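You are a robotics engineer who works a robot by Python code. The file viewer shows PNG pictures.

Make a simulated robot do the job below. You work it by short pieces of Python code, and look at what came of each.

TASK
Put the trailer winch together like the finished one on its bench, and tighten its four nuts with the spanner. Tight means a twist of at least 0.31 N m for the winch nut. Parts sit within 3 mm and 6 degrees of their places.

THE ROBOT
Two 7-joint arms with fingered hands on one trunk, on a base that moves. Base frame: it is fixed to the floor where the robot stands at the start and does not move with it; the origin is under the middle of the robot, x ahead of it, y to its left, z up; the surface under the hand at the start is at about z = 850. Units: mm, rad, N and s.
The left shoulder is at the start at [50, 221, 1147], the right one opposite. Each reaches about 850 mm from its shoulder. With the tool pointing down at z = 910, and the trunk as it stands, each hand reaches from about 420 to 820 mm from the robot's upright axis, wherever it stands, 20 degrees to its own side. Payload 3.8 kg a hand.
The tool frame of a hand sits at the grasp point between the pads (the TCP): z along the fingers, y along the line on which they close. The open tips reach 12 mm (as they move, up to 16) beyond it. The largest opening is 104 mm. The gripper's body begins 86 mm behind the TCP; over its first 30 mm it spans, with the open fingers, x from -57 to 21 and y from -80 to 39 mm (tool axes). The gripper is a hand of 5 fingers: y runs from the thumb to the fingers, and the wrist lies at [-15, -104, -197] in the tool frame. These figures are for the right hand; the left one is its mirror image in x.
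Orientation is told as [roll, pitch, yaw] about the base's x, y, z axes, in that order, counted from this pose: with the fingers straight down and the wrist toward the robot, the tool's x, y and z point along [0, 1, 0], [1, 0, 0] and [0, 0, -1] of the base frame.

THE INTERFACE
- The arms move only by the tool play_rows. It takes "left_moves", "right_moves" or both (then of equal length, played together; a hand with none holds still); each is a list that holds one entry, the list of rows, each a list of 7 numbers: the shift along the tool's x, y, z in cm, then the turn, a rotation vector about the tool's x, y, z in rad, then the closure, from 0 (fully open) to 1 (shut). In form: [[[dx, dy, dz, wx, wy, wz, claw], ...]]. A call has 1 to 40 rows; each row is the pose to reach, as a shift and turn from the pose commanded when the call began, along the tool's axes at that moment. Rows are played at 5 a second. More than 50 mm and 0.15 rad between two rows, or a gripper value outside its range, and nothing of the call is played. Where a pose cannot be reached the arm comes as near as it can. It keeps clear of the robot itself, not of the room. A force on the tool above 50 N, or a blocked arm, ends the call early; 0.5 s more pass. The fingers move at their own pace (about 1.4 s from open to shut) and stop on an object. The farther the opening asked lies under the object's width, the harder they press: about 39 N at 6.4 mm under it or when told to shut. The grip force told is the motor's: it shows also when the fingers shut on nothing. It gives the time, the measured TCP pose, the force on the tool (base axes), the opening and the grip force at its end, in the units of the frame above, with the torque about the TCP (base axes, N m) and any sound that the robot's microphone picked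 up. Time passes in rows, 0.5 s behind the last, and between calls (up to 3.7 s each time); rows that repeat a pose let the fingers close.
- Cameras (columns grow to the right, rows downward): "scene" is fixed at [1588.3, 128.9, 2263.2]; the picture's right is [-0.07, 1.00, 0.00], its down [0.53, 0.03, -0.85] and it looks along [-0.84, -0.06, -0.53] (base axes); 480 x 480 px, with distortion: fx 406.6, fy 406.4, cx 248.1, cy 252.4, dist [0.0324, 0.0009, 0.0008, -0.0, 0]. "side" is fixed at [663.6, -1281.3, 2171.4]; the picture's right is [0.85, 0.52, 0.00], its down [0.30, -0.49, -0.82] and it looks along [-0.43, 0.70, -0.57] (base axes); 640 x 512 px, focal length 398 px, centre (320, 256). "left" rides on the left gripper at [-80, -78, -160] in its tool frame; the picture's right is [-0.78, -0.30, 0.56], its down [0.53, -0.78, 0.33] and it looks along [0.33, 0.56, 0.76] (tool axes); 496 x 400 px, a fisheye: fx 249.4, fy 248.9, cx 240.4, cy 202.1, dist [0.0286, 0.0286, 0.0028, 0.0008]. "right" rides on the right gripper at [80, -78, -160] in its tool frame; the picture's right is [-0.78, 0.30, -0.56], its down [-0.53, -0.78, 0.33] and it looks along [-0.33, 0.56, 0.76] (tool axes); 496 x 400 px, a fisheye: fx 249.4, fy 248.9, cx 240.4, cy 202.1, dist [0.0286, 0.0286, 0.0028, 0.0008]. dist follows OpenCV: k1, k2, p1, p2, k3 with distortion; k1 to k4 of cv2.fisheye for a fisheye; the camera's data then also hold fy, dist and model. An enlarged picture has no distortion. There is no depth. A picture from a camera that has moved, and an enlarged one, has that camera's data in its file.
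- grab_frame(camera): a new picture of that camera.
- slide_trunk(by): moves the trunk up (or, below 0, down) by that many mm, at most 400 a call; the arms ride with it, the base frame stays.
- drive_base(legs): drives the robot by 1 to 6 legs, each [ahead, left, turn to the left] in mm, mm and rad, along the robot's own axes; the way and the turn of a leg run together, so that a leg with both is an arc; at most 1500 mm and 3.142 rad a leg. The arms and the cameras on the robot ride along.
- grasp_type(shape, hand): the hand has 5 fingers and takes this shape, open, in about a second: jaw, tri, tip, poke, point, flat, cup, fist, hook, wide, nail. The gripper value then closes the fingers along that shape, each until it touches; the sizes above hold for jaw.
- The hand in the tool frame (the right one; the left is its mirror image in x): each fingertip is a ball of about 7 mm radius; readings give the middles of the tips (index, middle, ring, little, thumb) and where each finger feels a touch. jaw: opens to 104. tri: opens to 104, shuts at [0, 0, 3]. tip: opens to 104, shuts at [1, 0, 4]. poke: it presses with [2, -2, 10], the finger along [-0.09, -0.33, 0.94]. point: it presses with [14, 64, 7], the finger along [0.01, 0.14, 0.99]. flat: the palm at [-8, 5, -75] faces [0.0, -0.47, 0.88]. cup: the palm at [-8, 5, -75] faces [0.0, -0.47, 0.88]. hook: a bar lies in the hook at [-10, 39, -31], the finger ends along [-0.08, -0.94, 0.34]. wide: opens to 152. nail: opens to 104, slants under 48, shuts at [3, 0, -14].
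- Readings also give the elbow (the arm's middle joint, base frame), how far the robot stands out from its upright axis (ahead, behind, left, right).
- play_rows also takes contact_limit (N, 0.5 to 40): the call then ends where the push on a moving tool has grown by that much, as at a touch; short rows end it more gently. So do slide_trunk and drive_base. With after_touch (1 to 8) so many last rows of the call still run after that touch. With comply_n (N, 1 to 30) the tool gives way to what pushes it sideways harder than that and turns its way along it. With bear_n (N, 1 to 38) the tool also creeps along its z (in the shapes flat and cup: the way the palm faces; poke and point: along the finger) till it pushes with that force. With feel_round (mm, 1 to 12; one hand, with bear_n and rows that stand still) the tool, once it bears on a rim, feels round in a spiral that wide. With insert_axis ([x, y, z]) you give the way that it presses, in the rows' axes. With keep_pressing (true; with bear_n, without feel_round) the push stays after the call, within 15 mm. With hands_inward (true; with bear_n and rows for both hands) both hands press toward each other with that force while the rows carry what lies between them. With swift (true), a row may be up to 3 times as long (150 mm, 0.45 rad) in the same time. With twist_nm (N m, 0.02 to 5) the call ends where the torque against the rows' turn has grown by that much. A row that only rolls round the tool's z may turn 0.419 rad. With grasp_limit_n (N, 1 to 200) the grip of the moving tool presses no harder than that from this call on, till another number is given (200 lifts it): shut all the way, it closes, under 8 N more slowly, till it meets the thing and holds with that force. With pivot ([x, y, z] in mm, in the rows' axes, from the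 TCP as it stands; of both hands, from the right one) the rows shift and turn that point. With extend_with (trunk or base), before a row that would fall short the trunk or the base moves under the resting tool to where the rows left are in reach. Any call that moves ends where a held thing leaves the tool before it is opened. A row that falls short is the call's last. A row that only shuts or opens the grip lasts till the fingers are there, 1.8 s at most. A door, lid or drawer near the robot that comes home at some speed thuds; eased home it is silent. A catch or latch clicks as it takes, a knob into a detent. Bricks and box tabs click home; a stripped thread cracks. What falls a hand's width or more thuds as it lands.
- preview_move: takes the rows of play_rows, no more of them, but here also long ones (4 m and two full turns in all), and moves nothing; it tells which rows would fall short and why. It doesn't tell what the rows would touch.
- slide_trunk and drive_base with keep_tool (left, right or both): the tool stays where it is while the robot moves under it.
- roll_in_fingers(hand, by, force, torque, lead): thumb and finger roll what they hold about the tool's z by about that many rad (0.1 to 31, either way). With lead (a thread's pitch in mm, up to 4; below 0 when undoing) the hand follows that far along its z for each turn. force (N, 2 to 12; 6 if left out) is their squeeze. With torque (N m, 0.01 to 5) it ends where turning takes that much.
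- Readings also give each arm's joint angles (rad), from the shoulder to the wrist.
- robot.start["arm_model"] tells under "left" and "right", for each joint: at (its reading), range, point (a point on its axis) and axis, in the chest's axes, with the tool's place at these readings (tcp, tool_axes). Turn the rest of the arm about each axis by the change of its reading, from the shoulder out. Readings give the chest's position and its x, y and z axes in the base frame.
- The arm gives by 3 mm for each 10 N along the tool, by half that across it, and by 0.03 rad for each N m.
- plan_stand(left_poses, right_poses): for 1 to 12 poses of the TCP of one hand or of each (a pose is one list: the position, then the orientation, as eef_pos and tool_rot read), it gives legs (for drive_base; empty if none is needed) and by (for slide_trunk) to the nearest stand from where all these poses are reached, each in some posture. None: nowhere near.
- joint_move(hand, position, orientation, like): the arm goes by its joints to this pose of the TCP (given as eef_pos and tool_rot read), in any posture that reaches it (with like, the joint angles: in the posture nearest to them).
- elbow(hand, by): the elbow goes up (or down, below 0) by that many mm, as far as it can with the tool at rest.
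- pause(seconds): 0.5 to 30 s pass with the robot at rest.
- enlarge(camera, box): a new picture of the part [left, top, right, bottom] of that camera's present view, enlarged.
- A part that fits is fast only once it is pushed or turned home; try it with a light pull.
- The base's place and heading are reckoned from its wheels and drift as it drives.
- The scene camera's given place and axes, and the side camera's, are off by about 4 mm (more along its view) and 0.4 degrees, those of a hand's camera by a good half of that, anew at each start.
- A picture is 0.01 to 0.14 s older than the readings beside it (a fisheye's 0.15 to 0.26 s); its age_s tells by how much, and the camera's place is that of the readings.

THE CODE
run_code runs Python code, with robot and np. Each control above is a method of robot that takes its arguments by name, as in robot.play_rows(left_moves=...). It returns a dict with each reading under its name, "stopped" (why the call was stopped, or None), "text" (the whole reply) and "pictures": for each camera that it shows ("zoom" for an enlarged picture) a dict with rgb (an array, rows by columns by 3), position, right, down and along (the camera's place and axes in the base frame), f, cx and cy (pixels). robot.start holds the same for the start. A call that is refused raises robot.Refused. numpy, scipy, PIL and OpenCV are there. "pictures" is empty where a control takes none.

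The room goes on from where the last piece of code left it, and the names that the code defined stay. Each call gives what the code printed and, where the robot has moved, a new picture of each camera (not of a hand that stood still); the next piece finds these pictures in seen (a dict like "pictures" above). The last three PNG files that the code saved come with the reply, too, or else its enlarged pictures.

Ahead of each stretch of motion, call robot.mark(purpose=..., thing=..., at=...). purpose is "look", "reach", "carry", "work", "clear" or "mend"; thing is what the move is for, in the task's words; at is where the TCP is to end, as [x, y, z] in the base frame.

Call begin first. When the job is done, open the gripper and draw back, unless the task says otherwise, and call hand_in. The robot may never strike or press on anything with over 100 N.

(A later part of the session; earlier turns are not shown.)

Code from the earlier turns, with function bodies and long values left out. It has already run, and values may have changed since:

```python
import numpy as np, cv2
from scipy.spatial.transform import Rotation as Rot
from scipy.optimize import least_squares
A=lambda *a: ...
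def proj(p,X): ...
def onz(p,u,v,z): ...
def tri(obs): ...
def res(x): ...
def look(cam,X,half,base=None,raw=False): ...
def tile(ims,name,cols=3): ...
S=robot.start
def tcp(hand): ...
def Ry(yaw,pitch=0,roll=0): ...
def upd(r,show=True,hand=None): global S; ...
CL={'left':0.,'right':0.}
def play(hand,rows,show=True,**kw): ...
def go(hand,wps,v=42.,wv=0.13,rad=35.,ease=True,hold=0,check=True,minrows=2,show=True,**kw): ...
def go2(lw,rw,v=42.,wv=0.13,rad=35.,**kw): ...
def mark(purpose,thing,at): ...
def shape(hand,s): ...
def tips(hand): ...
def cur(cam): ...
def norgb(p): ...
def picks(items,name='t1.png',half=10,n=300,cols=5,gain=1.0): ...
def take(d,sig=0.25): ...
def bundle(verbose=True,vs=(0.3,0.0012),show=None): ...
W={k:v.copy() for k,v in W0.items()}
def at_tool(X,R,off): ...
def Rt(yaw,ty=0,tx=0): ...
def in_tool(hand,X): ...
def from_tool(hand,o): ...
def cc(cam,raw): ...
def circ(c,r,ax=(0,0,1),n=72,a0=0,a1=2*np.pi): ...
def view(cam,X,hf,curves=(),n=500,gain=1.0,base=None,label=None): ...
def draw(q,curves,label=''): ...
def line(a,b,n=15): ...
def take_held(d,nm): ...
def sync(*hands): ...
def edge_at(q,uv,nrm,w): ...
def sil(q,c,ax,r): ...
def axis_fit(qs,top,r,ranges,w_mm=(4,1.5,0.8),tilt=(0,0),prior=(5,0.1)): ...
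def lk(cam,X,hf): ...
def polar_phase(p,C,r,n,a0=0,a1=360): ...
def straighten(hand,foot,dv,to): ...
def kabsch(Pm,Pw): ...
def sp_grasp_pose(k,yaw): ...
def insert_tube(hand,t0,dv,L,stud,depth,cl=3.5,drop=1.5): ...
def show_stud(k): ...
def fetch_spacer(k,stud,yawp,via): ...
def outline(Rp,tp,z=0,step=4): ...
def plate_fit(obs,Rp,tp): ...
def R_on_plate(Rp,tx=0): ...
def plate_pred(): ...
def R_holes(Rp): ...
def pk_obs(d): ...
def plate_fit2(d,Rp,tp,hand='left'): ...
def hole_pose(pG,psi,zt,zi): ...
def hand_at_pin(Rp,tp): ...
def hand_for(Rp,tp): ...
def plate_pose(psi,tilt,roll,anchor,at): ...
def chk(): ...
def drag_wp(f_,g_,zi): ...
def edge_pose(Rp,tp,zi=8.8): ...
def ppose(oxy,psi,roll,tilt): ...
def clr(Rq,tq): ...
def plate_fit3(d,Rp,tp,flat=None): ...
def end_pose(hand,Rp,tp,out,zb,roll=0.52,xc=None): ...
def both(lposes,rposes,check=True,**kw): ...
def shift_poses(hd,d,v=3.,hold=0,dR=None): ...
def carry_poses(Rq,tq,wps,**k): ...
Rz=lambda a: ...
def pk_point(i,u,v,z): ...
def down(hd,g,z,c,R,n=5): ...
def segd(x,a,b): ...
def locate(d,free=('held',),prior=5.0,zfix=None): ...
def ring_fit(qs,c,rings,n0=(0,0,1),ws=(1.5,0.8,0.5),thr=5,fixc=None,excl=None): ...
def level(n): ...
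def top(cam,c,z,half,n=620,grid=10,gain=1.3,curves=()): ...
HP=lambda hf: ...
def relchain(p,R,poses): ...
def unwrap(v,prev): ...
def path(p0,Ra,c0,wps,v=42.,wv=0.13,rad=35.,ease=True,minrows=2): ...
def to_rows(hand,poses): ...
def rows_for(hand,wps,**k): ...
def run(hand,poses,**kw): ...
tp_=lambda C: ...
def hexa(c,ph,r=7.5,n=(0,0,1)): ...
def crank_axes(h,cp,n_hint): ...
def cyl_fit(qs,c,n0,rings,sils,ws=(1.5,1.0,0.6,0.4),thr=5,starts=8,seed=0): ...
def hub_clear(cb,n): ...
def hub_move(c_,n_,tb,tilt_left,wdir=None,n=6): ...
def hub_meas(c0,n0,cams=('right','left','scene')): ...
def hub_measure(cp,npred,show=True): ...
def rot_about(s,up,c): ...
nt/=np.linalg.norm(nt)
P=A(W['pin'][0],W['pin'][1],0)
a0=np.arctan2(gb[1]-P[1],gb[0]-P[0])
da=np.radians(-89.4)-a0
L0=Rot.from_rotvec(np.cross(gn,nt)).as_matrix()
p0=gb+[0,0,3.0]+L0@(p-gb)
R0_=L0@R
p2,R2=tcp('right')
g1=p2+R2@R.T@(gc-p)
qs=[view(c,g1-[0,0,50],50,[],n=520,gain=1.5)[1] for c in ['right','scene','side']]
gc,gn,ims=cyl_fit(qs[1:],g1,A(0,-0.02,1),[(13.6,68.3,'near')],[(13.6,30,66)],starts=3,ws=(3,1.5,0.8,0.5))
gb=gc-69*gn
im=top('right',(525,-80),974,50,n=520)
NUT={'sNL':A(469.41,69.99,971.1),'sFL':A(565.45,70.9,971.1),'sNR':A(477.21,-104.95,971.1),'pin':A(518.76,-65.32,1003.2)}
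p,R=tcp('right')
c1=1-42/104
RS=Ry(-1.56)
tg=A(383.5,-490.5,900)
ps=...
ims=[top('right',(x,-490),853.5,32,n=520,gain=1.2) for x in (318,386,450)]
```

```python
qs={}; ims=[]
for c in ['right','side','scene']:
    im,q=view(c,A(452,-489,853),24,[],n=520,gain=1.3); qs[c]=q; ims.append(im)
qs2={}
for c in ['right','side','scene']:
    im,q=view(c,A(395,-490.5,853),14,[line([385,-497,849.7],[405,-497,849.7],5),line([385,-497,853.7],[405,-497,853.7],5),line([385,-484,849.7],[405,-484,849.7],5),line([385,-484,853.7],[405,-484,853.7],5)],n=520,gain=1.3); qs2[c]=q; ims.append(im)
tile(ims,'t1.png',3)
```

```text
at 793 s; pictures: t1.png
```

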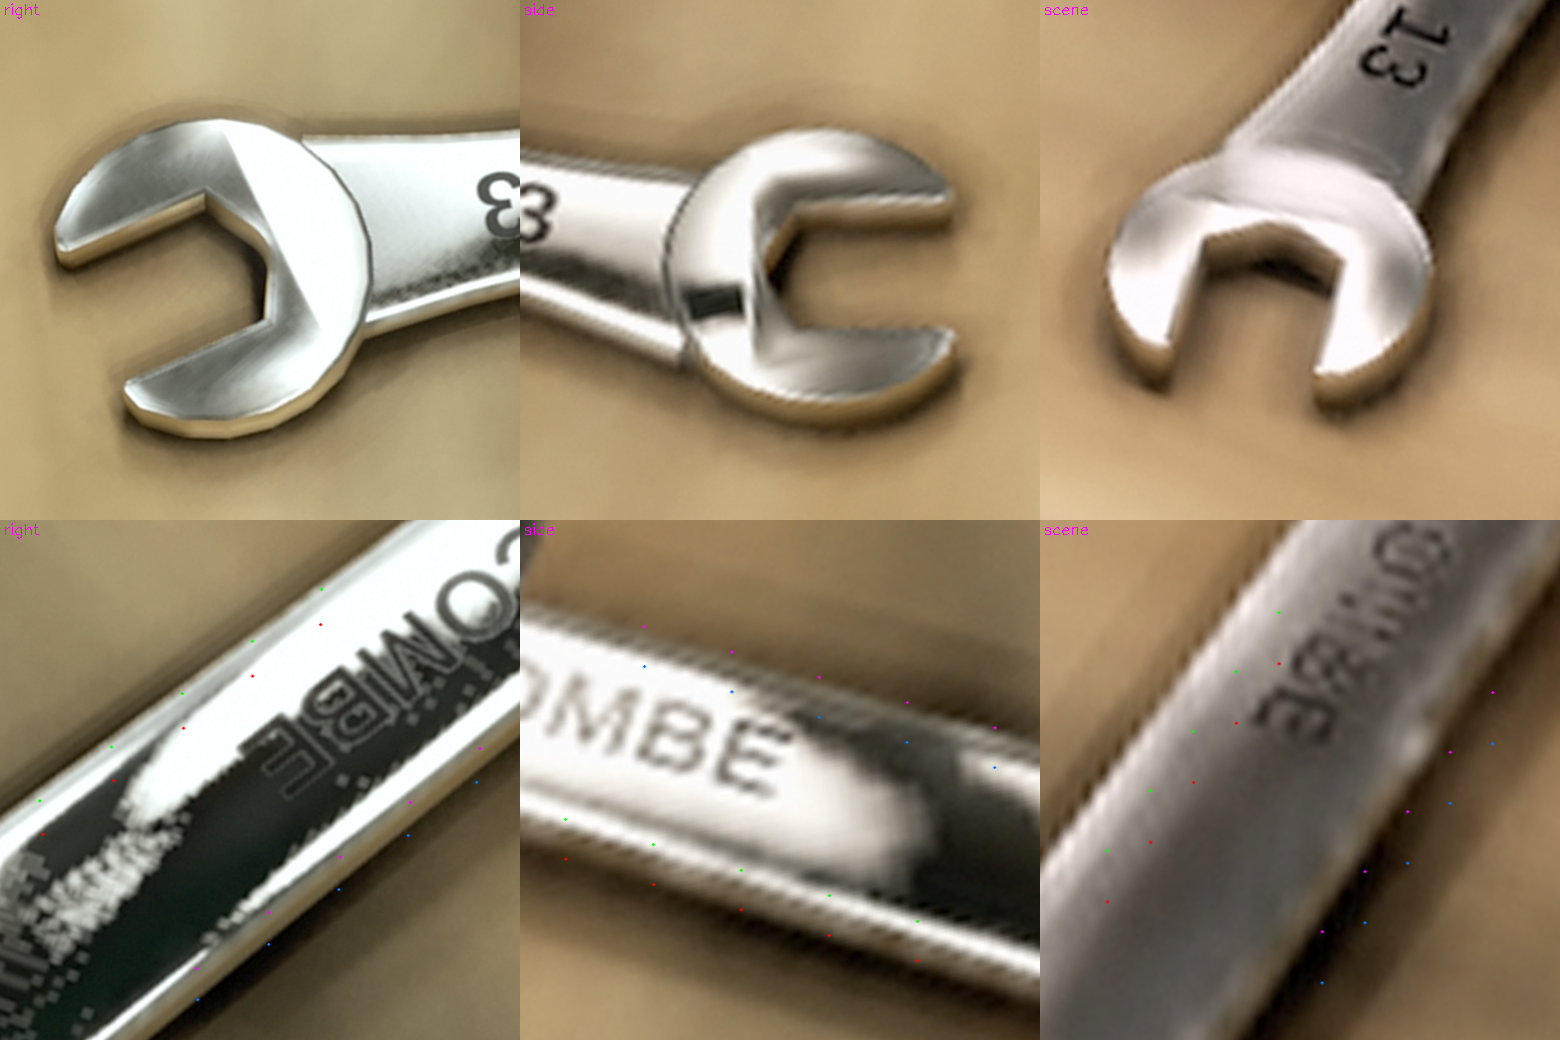

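```python
obs={'B':[(68,251),(430,329),(128,345)],'D':[(206,193),(273,329),(164,238)],'C':[(268,320),(275,206),(303,264)],'A':[(133,379),(427,196),(278,374)],'E':[(268,250),(245,262),(238,222)]}
SP={}
for k,o in obs.items():
    X2,e2=tri([(qs[c],*uv) for c,uv in zip(['side','scene'],o[1:])]); XR=onz(qs['right'],*o[0],X2[2]); SP[k]=X2
    print(k,X2,e2.round(1),'right view',XR)
j=(SP['A']+SP['B']-SP['C']-SP['D']); print(np.degrees(np.arctan2(j[1],j[0])))
print('E of text',tri([(qs2['side'],248,240),(qs2['scene'],250,192)]), onz(qs2['right'],283,235,854.5))
```

```text
B [ 469.3  -493.54  855.51] [0.2 0.2] right view [ 469.33 -491.65  855.51]
D [ 455.46 -497.18  855.08] [0. 0.] right view [ 456.02 -495.54  855.08]
C [ 452.21 -484.31  855.16] [0.1 0.1] right view [ 452.33 -482.31  855.16]
A [ 465.51 -479.72  855.36] [0.1 0.1] right view [ 465.16 -478.59  855.36]
E [ 451.33 -491.6   856.27] [0.1 0.1] right view [ 451.33 -488.6   856.27]
16.880617851125358
E of text (array([ 394.51, -491.65,  856.98]), array([0.33, 0.33])) [ 393.58 -490.26  854.5 ]
at 793 s; pictures: none, as the robot has not moved
```

```python
SPW={k:v.copy() for k,v in SP.items()}
p,R=tcp('right'); print(p); c1=1-24/104
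tg=A(383.4,-489.9,840.5)
mark('reach','spanner',tg+[0,0,2.5])
r=go('right',[(tg+[0,0,30],RS,1-40/104),(tg+[0,0,16],RS,c1)],v=9,rad=3)
r=go('right',[(tg,RS,c1)],v=3.5,contact_limit=3.5)
print(S['right_fingertips'])
T=tips('right'); ims=[]
for c in ['right','scene','side']:
    im,q=view(c,A(386,-490.5,857),34,[],n=520,gain=1.3)
    ims.append(draw(q,[circ(T[i],7,ax=T[i]-q['position'],n=36) for i in (0,4)],c))
tile(ims,'t1.png',3); print(T[[0,4]])
```

```text
[ 382.37 -489.55  898.39]
R t 794.9 pos [382.3, -490.3, 856.2] rot [0.003, -0.003, -1.558] F [-0.4, -1.1, -0.1] T [0.02, -0.02, 0.05] w 27.9 gf 3.0
    right joints allow a turn about the tool's z of: [4.363, -1.396]
R t 797.0 pos [384.3, -491.8, 842.5] rot [0.004, -0.003, -1.558] F [-0.3, -0.9, 1.8] T [-0.05, 0.01, -0.01] w 23.4 gf 0.1
STOPPED: stopped in row 7 (right hand): the force on the tool changed by as much as was asked; the commanded pose now lies on the row's line, as far along as the tool got
    right_touch: [[6.3, 15.2, -6.5], -, -, -, -] | right joints allow a turn about the tool's z of: [4.363, -1.396] | stopped in row 7 (right hand): the force on the tool changed by as much as was asked; the commanded pose now lies on the row's line, as far along as the tool got
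[[1.8, 19.1, -13.7], [-9.1, -3.8, -47.4], [-25.1, -7.0, -54.9], [-35.7, -7.3, -62.4], [1.8, -20.6, -14.6]]
[[ 386.29 -510.83  856.26]
 [ 385.78 -471.14  857.05]]
at 797 s; pictures: scene, right, side, t1.png
```

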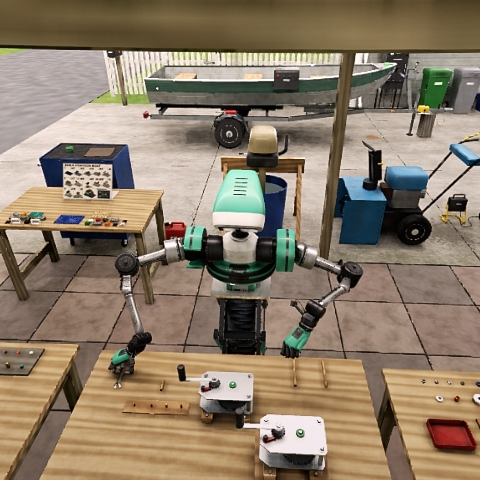

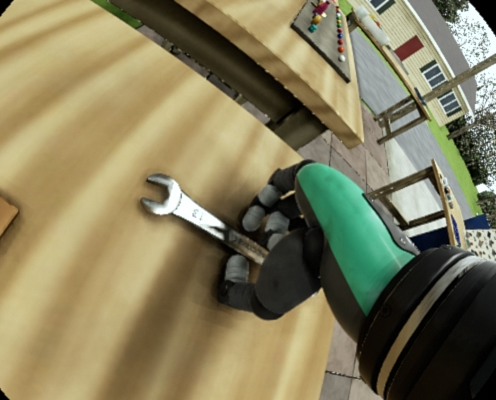

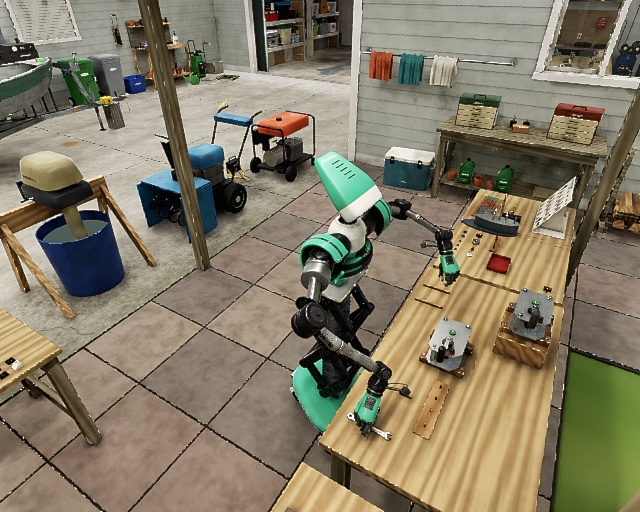

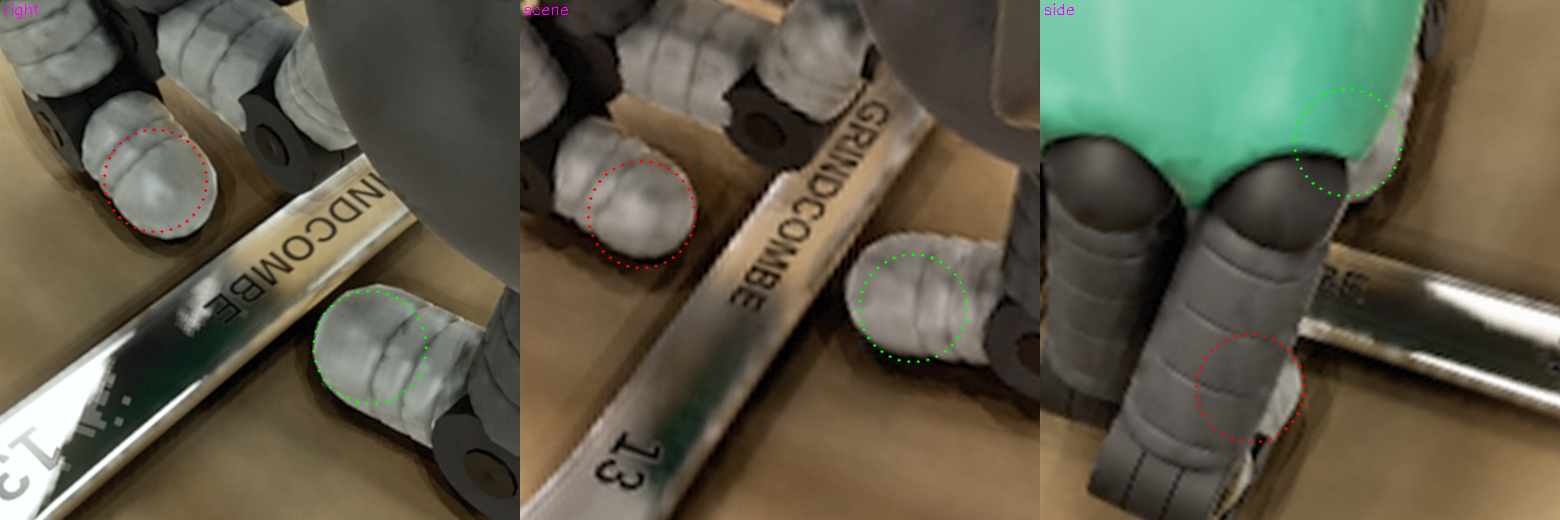

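```python
mark('reach','spanner',tcp('right')[0])
r=play('right',[[0,0,0,0,0,0,1.0]]*4,grasp_limit_n=7,bear_n=4)
print(S['right_fingertips'])
T=tips('right'); ims=[]
for c in ['right','scene','side']:
    im,q=view(c,A(386,-490.5,857),26,[],n=520,gain=1.3)
    ims.append(im)
tile(ims,'t1.png',3); print(T[[0,4]])
```

```text
R t 798.8 pos [384.7, -490.2, 844.3] rot [0.004, -0.003, -1.558] F [0.2, -0.3, 4.5] T [-0.03, -0.04, -0.01] w 8.5 gf 5.1
    left_mean force: [0.05, -0.24, -0.19] | right_mean force: [-0.41, -0.54, 2.81] | right_touch: [[3.8, 7.0, -11.5], -, -, -, [2.5, -8.6, -11.6]] | right joints allow a turn about the tool's z of: [4.363, -1.396]
[[2.6, 9.7, -14.0], [-9.0, -3.7, -54.4], [-24.4, -5.8, -61.2], [-35.3, -7.0, -67.8], [2.4, -12.5, -15.0]]
[[ 387.37 -499.82  858.34]
 [ 386.88 -477.63  859.27]]
at 799 s; pictures: scene, right, side, t1.png
```

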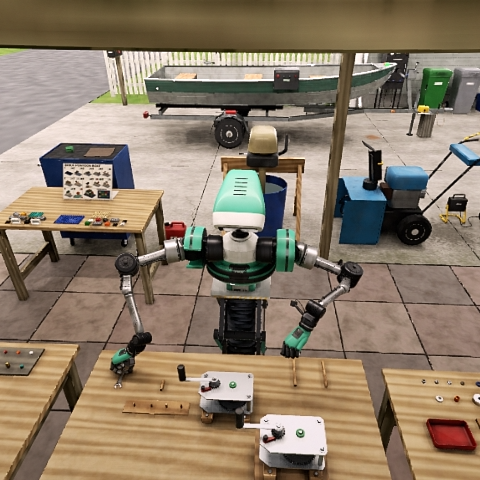

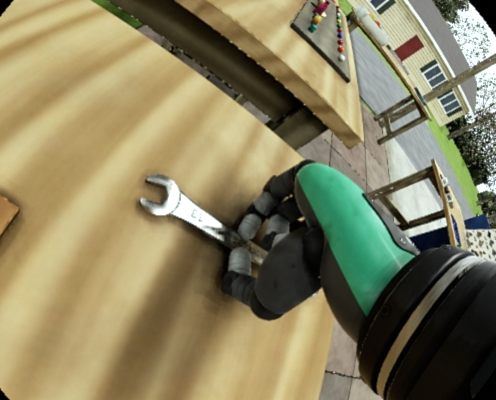

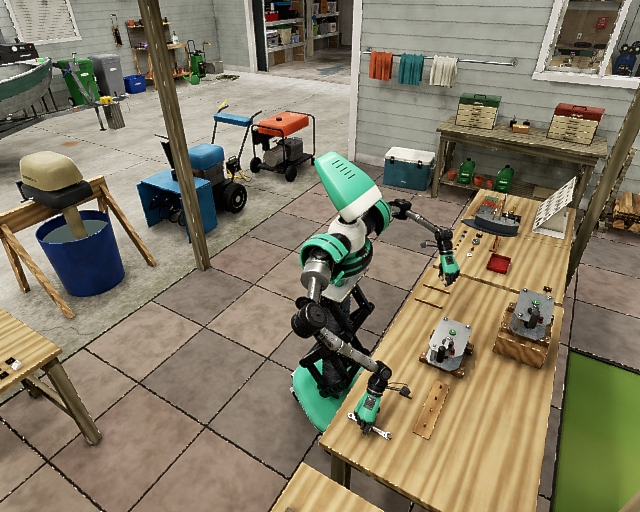

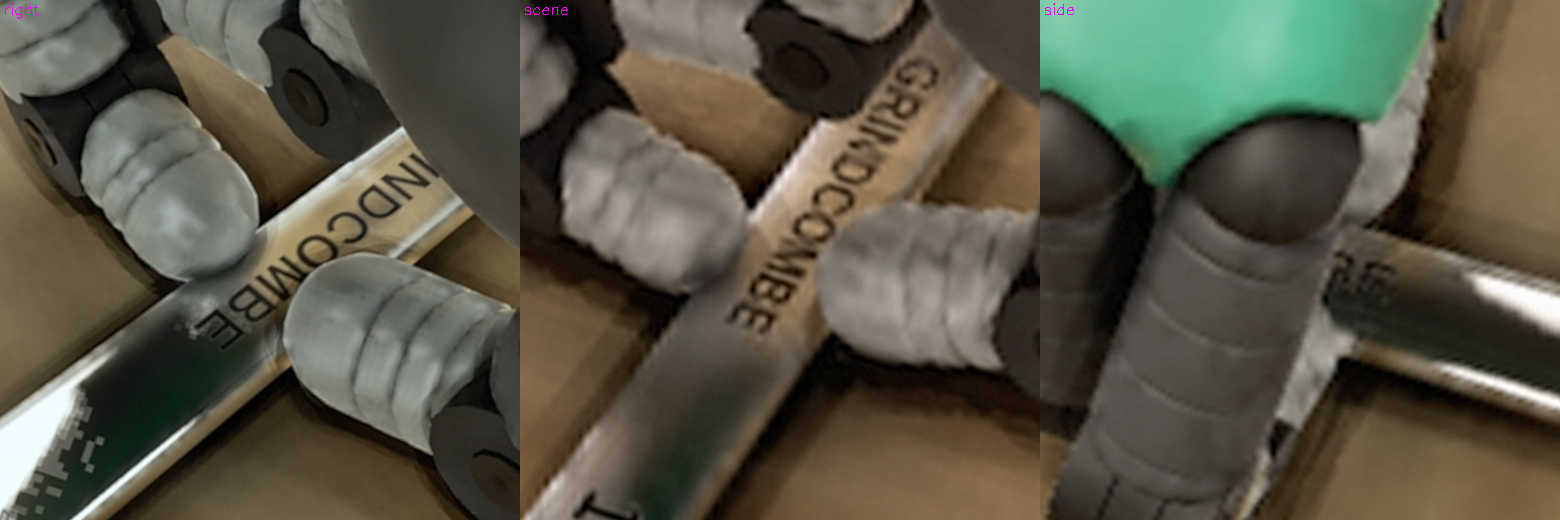

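```python
pg,Rg=tcp('right')
mark('carry','spanner',pg+[0,0,9])
r=go('right',[(pg+[0,0,9],None,None)],v=3,hold=2); print(S['right_fingertips'])
p2,R2=tcp('right'); dz=p2-pg; ims=[]
cvs=[np.array([SPW[k]+dz for k in 'ACEDB']),circ(A(306.5,-491.5,857.7)+dz,10.5,n=24)]
for c,X,hf in [('right',A(388,-490.5,862),26),('right',A(445,-490.5,862),32),('scene',A(388,-490.5,862),90),('side',A(388,-490.5,862),100)]:
    im,q=view(c,X,hf,cvs,n=640,gain=1.3); ims.append(im)
tile(ims,'t1.png',2)
```

```text
R t 800.3 pos [385.5, -490.4, 849.8] rot [0.003, -0.001, -1.558] F [-0.5, -1.5, -0.4] T [0.03, 0.02, -0.01] w 6.6 gf 4.7
    left_mean force: [-0.2, -0.25, 0.08] | right_mean force: [0.25, 0.1, -1.02] | right_touch: [[3.7, 4.1, -10.2], -, -, -, [1.8, -9.0, -7.9]] | right joints allow a turn about the tool's z of: [4.363, -1.396]
[[4.6, 9.1, -12.4], [-8.2, -3.0, -54.9], [-24.5, -5.9, -62.0], [-35.3, -7.0, -67.8], [2.1, -13.8, -14.4]]
at 800 s; pictures: scene, right, side, t1.png
```

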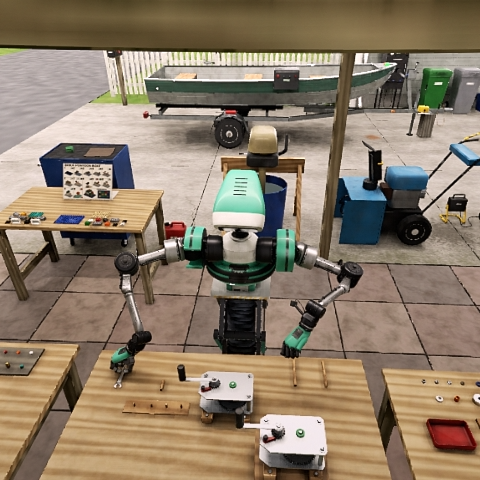

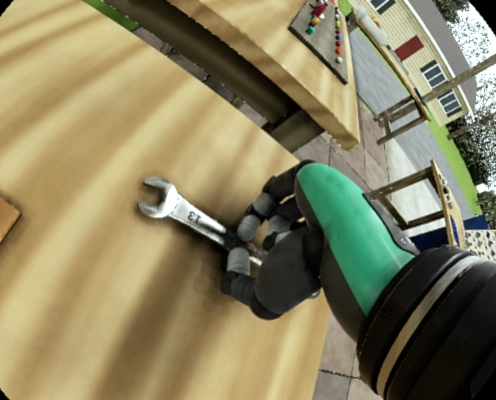

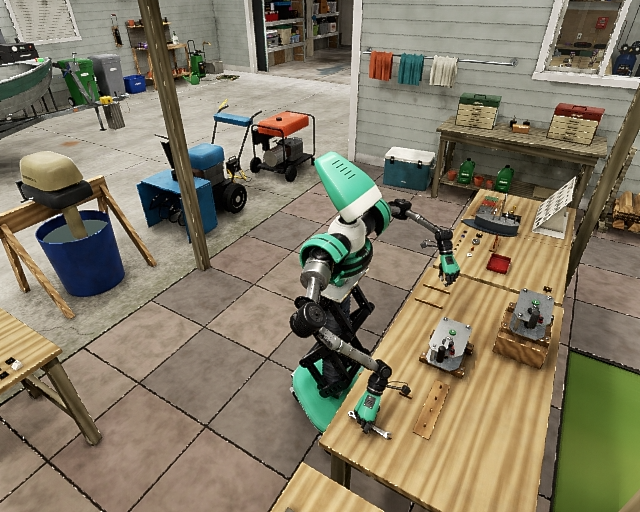

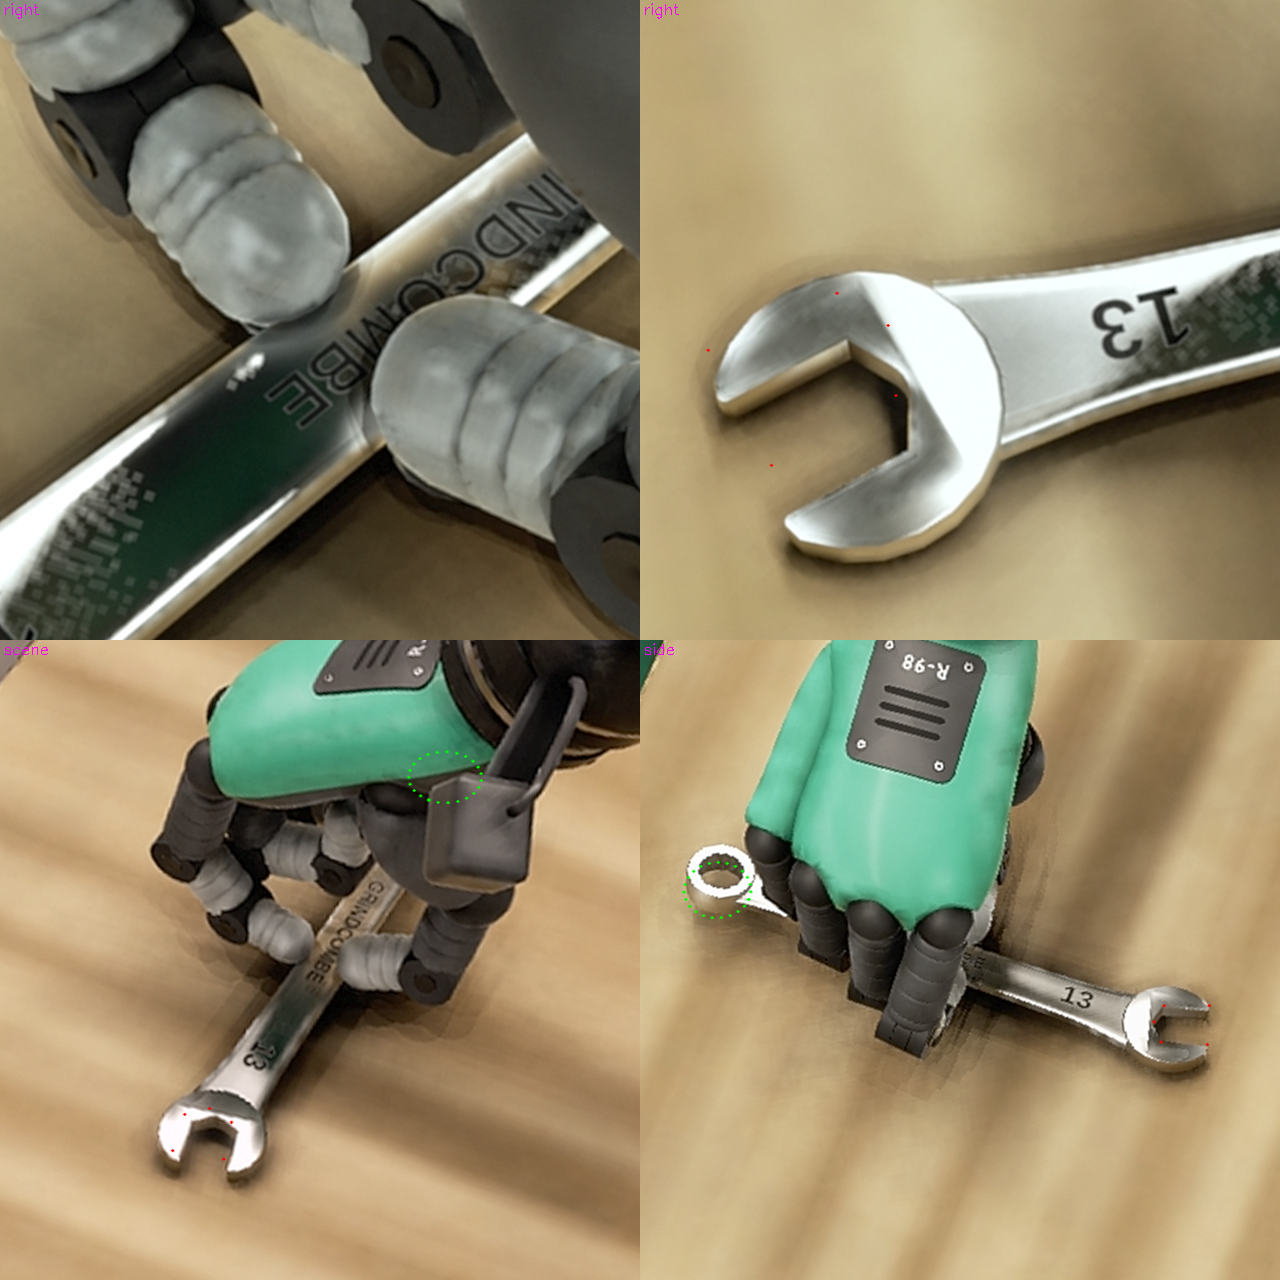

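```python
src='''
SPM={k:SPW[k]-A(458.2,-489.0,855.3) for k in 'ABCDE'}   # jaw corners about the nut's centre, top face
def spanner_views(Xh,Xt,cams=('right','scene','side'),name='t1.png',cv=(),n=480):
    global SQ
    SQ={}; ims=[]
    for c in cams:
        im,q=view(c,Xh,26,cv,n=n,gain=1.3); SQ[c]=q; ims.append(im)
    for c in cams:
        try: im,q=view(c,Xt,26,cv,n=n,gain=1.3); SQ[c+'t']=q; ims.append(im)
        except Exception as e: ims.append(np.zeros((n,n,3),np.uint8))
    tile(ims,name,len(cams))
'''
exec(src)
p,R=tcp('right')
mark('carry','spanner',p+[0,0,9])
r=go('right',[(p+[0,0,9],None,None)],v=3,hold=2); print(S['right_fingertips'])
p2,R2=tcp('right'); dz=p2-pg; ims=[]; print(dz)
cvs=[np.array([SPW[k]+dz for k in 'ACEDB']),circ(A(306.5,-491.5,857.7)+dz,10.5,n=24)]
for c,X,hf in [('right',A(388,-490.5,870),26),('right',A(445,-490.5,866),32),('scene',A(388,-490.5,868),90),('side',A(388,-490.5,868),100)]:
    im,q=view(c,X,hf,cvs,n=640,gain=1.3); ims.append(im)
tile(ims,'t1.png',2)
```

```text
R t 801.8 pos [384.1, -489.6, 860.2] rot [0.003, -0.001, -1.558] F [0.0, 0.7, -0.9] T [0.03, 0.0, -0.01] w 6.2 gf 5.3
    left_mean force: [0.06, -0.05, -0.1] | right_mean force: [-0.01, -0.24, -0.43] | right_touch: [[2.6, 4.7, -9.4], -, -, -, [3.1, -9.2, -7.9]] | right joints allow a turn about the tool's z of: [4.363, -1.396]
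[[4.6, 9.1, -12.4], [-8.2, -3.0, -54.9], [-24.5, -5.9, -62.0], [-35.3, -7.0, -67.8], [3.2, -13.7, -14.8]]
[-0.6  0.6 15.9]
at 802 s; pictures: scene, right, side, t1.png
```

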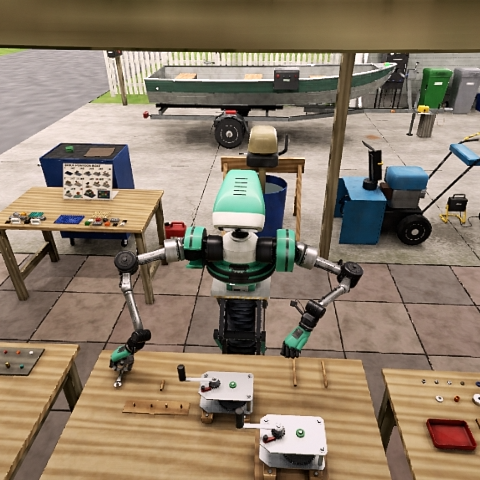

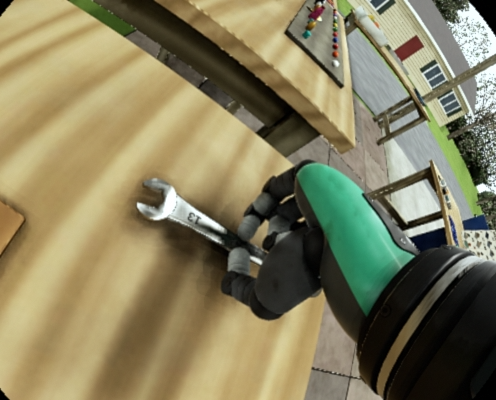

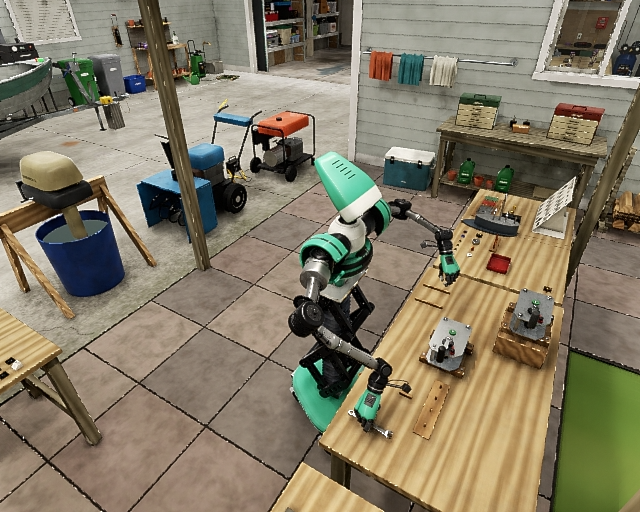

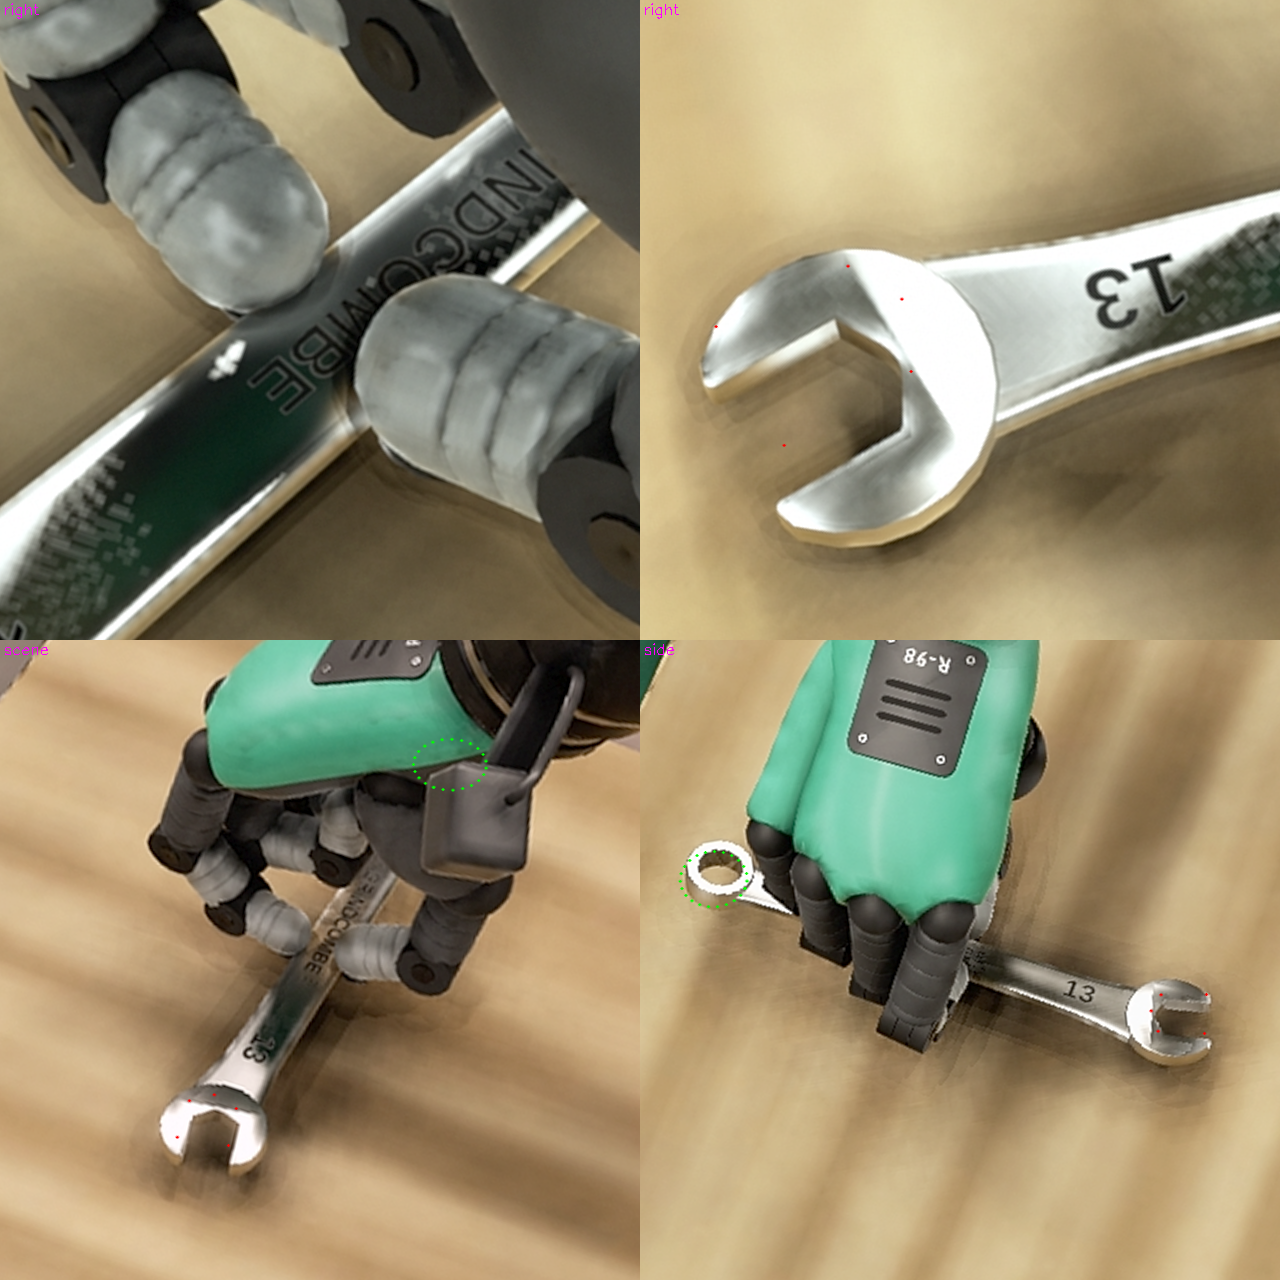

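```python
p,R=tcp('right')
mark('carry','spanner',p+[0,0,4])
r=play('right',[[0,0,-0.1*k,0,0,0,1.0] for k in (1,2,3,4,4,4)],grasp_limit_n=15); print(S['right_fingertips'])
p2,R2=tcp('right'); dz=p2-pg; ims=[]; print(dz)
cvs=[np.array([SPW[k]+dz for k in 'ACEDB']),circ(A(306.5,-491.5,857.7)+dz,10.5,n=24)]
for c,X,hf in [('right',A(388,-490.5,874),26),('right',A(445,-490.5,870),32),('scene',A(388,-490.5,872),90),('side',A(388,-490.5,872),100)]:
    im,q=view(c,X,hf,cvs,n=640,gain=1.3); ims.append(im)
tile(ims,'t1.png',2)
```

```text
R t 803.2 pos [384.3, -489.9, 863.0] rot [0.003, -0.003, -1.558] F [0.3, 0.1, -0.7] T [-0.01, 0.0, -0.02] w 6.2 gf 5.0
    left_mean force: [0.0, -0.08, -0.06] | right_mean force: [0.09, 0.0, -0.67] | right_touch: [[2.2, 5.6, -10.1], -, -, -, [3.1, -9.1, -7.6]] | right joints allow a turn about the tool's z of: [4.363, -1.396]
[[4.6, 9.1, -12.4], [-9.5, -3.2, -52.4], [-25.1, -5.9, -60.6], [-37.0, -8.1, -66.0], [3.2, -13.7, -14.8]]
[-0.4  0.3 18.7]
at 803 s; pictures: scene, right, side, t1.png
```

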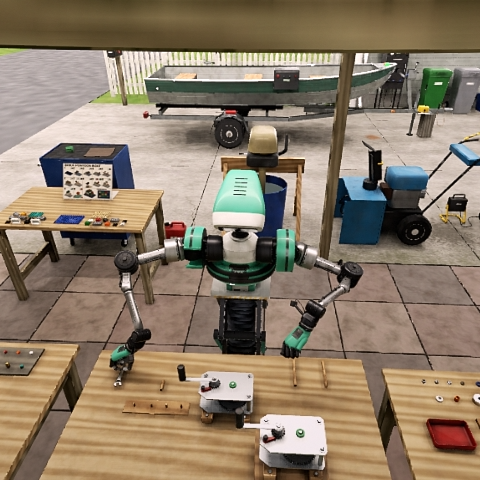

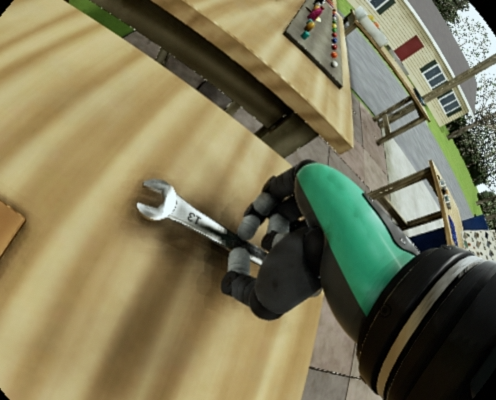

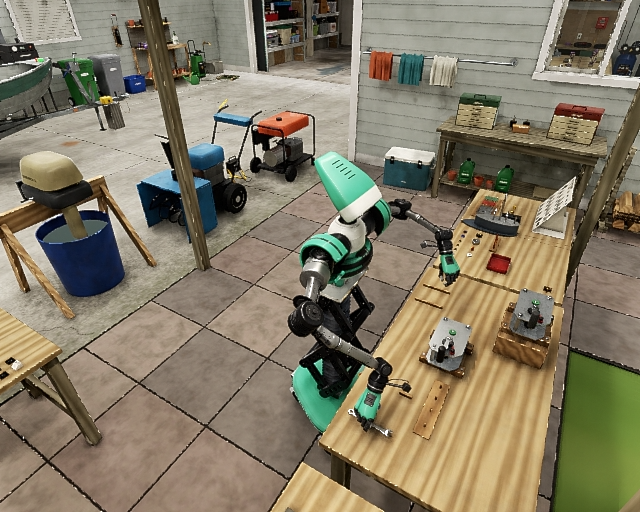

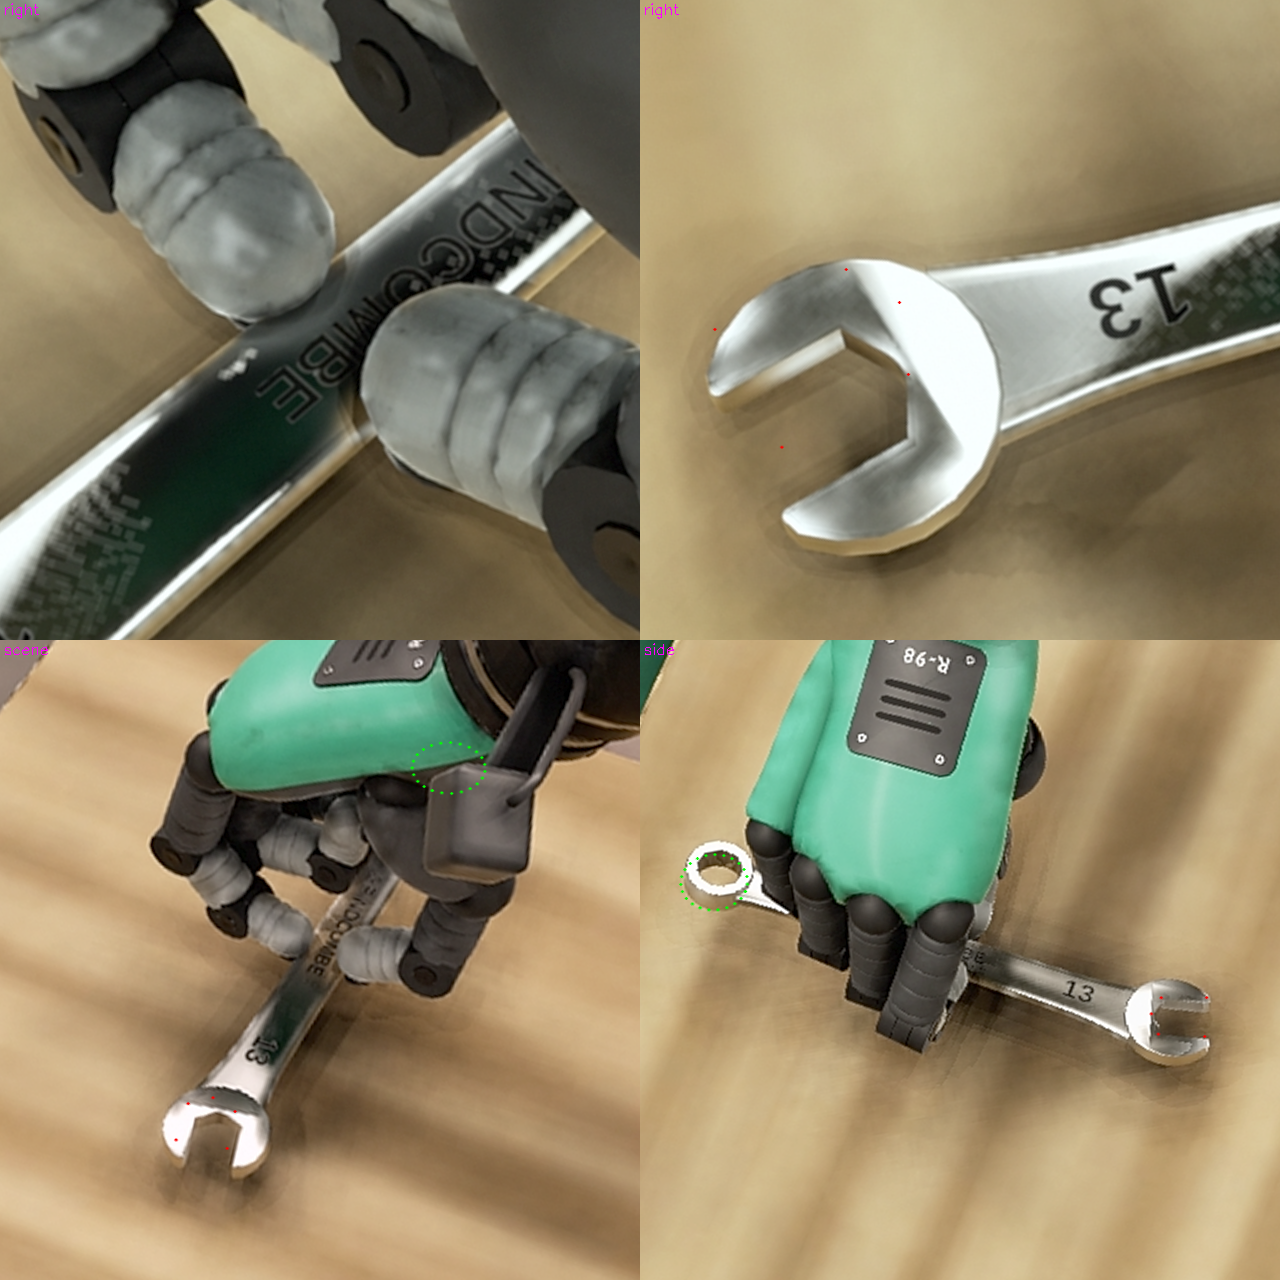

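```python
spanner_views(A(457,-486,869),A(306,-491.5,881))
```

```text
at 803 s; pictures: t1.png
```

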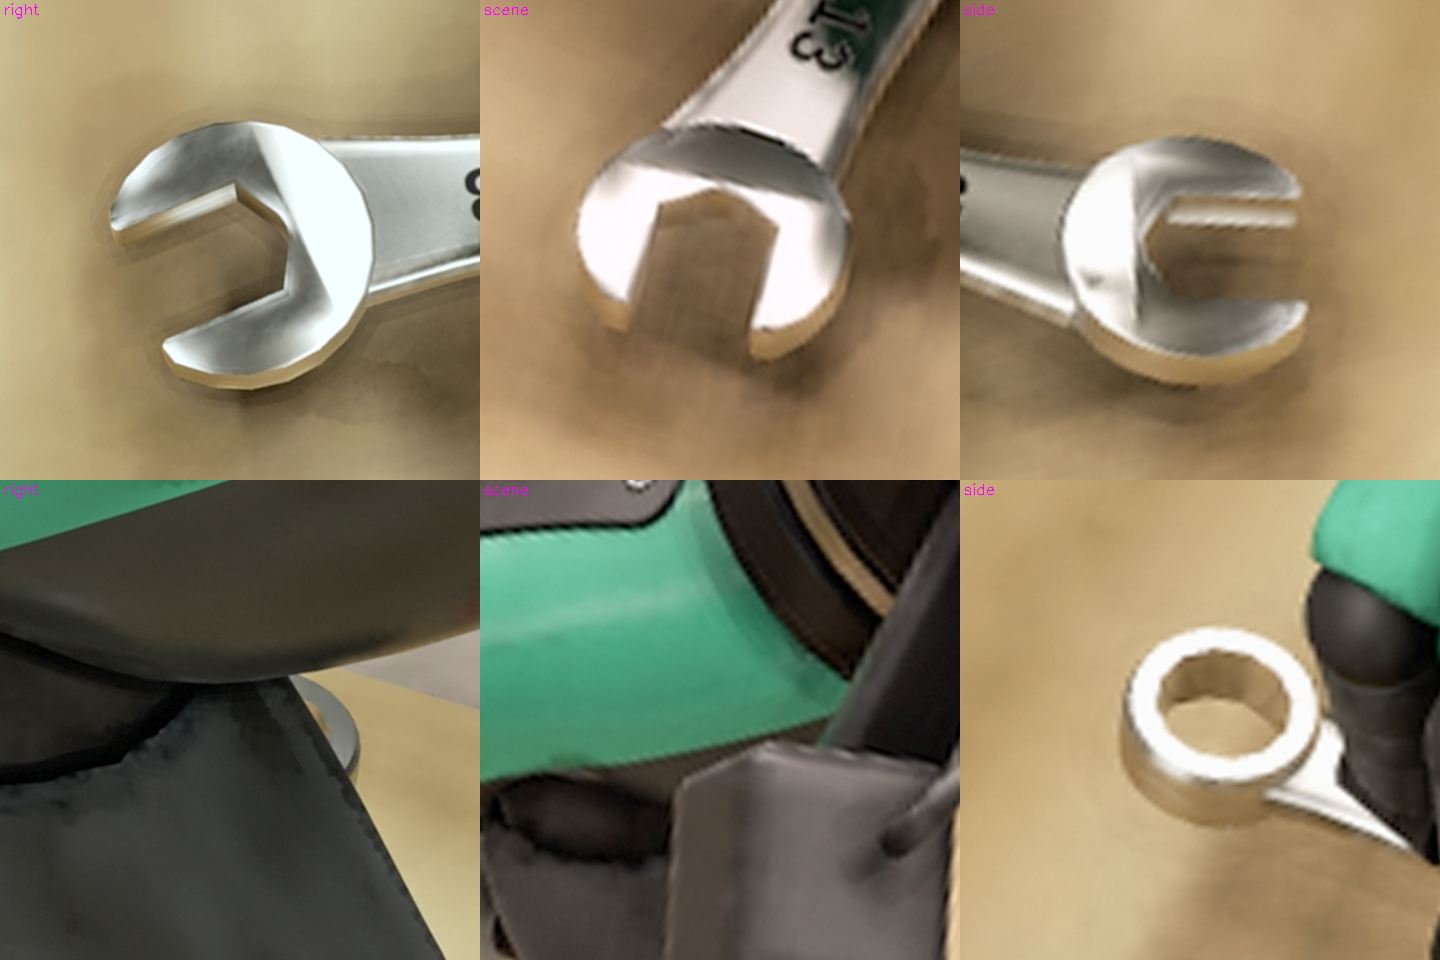

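```python
src='''
JA=np.radians(15); jv=A(np.cos(JA),np.sin(JA),0); jn=A(-np.sin(JA),np.cos(JA),0)
SM={'A':10*jv+6.75*jn,'B':10*jv-6.75*jn,'C':-3.9*jv+6.75*jn,'D':-3.9*jv-6.75*jn,'E':-7.8*jv,'R':A(-151.5,0,1.25)}
def sp_curves(Rs,ts):
    P=np.vstack([line(SM[a],SM[b],7) for a,b in ('AC','CE','ED','DB')]); t=np.linspace(JA+0.75,JA+2*np.pi-0.75,30)
    O=np.c_[14.9*np.cos(t)-1.6*jv[0],14.9*np.sin(t)-1.6*jv[1],0*t]
    return [P@Rs.T+ts,O@Rs.T+ts,circ(SM['R'],10.5,n=24)@Rs.T+ts]
def sp_fit(obs,Rs,ts,n=480,cols=3,rshift=1.5):
    """obs: (tile, key, u, v) in the tiled picture of spanner_views"""
    names=list(SQ.keys()); O=[]
    for nm,k,u,v in obs:
        i=[c for c in names if not c.endswith('t') or c=='right' or c=='left'].index(nm) if nm in ('right','left','scene','side') else None
        O.append((SQ[nm],k,u%n,v%n,nm))
    def f(x):
        R_=Rot.from_rotvec(x[3:6]).as_matrix()@Rs; r=[]
        for q,k,u,v,nm in O:
            X=R_@SM[k]+ts+x[:3]+(x[6:9] if nm.startswith('right') else 0)
            r+=list((proj(q,X)[0]-[u,v])*np.linalg.norm(X-q['position'])/q['f']/(0.2 if nm.startswith(('right','left')) else 0.35))
        return np.r_[r,x[:3]/20,x[3:6]/0.3,x[6:9]/rshift]
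    s=least_squares(f,np.zeros(9),loss='soft_l1'); R_=Rot.from_rotvec(s.x[3:6]).as_matrix()@Rs; t_=ts+s.x[:3]
    print('spanner at',t_,'roll,pitch,yaw',np.degrees(Rot.from_matrix(R_).as_euler('xyz')),'right shift',s.x[6:9],'res',np.abs(s.fun[:2*len(O)]).reshape(-1,2).max(1).round(1))
    return R_,t_,s.x[6:9]
'''
exec(src); open('geo.py','a').write(src)
Rs,ts,sh=sp_fit([('right','B',121,228),('right','D',235,184),('right','E',289,234),('right','C',288,291),('right','A',170,338),
 ('scene','B',627,303),('scene','D',659,205),('scene','E',718,190),('scene','C',779,228),('scene','A',751,330),
 ('side','A',1296,197),('side','C',1172,197),('side','D',1172,297),('side','B',1300,303),('sidet','R',1222,702)],np.eye(3),A(458,-486,869))
cv=sp_curves(Rs,ts); tile([draw(SQ['right'],[c+sh for c in cv]),draw(SQ['scene'],cv),draw(SQ['side'],cv),draw(SQ['rightt'],[c+sh for c in cv]),draw(SQ['sidet'],cv)],'t1.png',3)
p,R=tcp('right'); RsT=R.T@Rs; tsT=R.T@(ts+sh-p); print(tsT, RsT)
```

```text
spanner at [ 457.99 -486.69  868.83] roll,pitch,yaw [-4.59  3.67  0.41] right shift [ 0.34  1.07 -1.14] res [1.6 1.6 5.9 1.5 2.5 0.4 0.4 2.6 0.5 0.4 1.1 0.5 0.1 0.4 0.1]
[74.1  -3.32 -4.48] [[ 1.    0.    0.07]
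 [ 0.01 -1.   -0.08]
 [ 0.07  0.08 -0.99]]
at 803 s; pictures: t1.png
```

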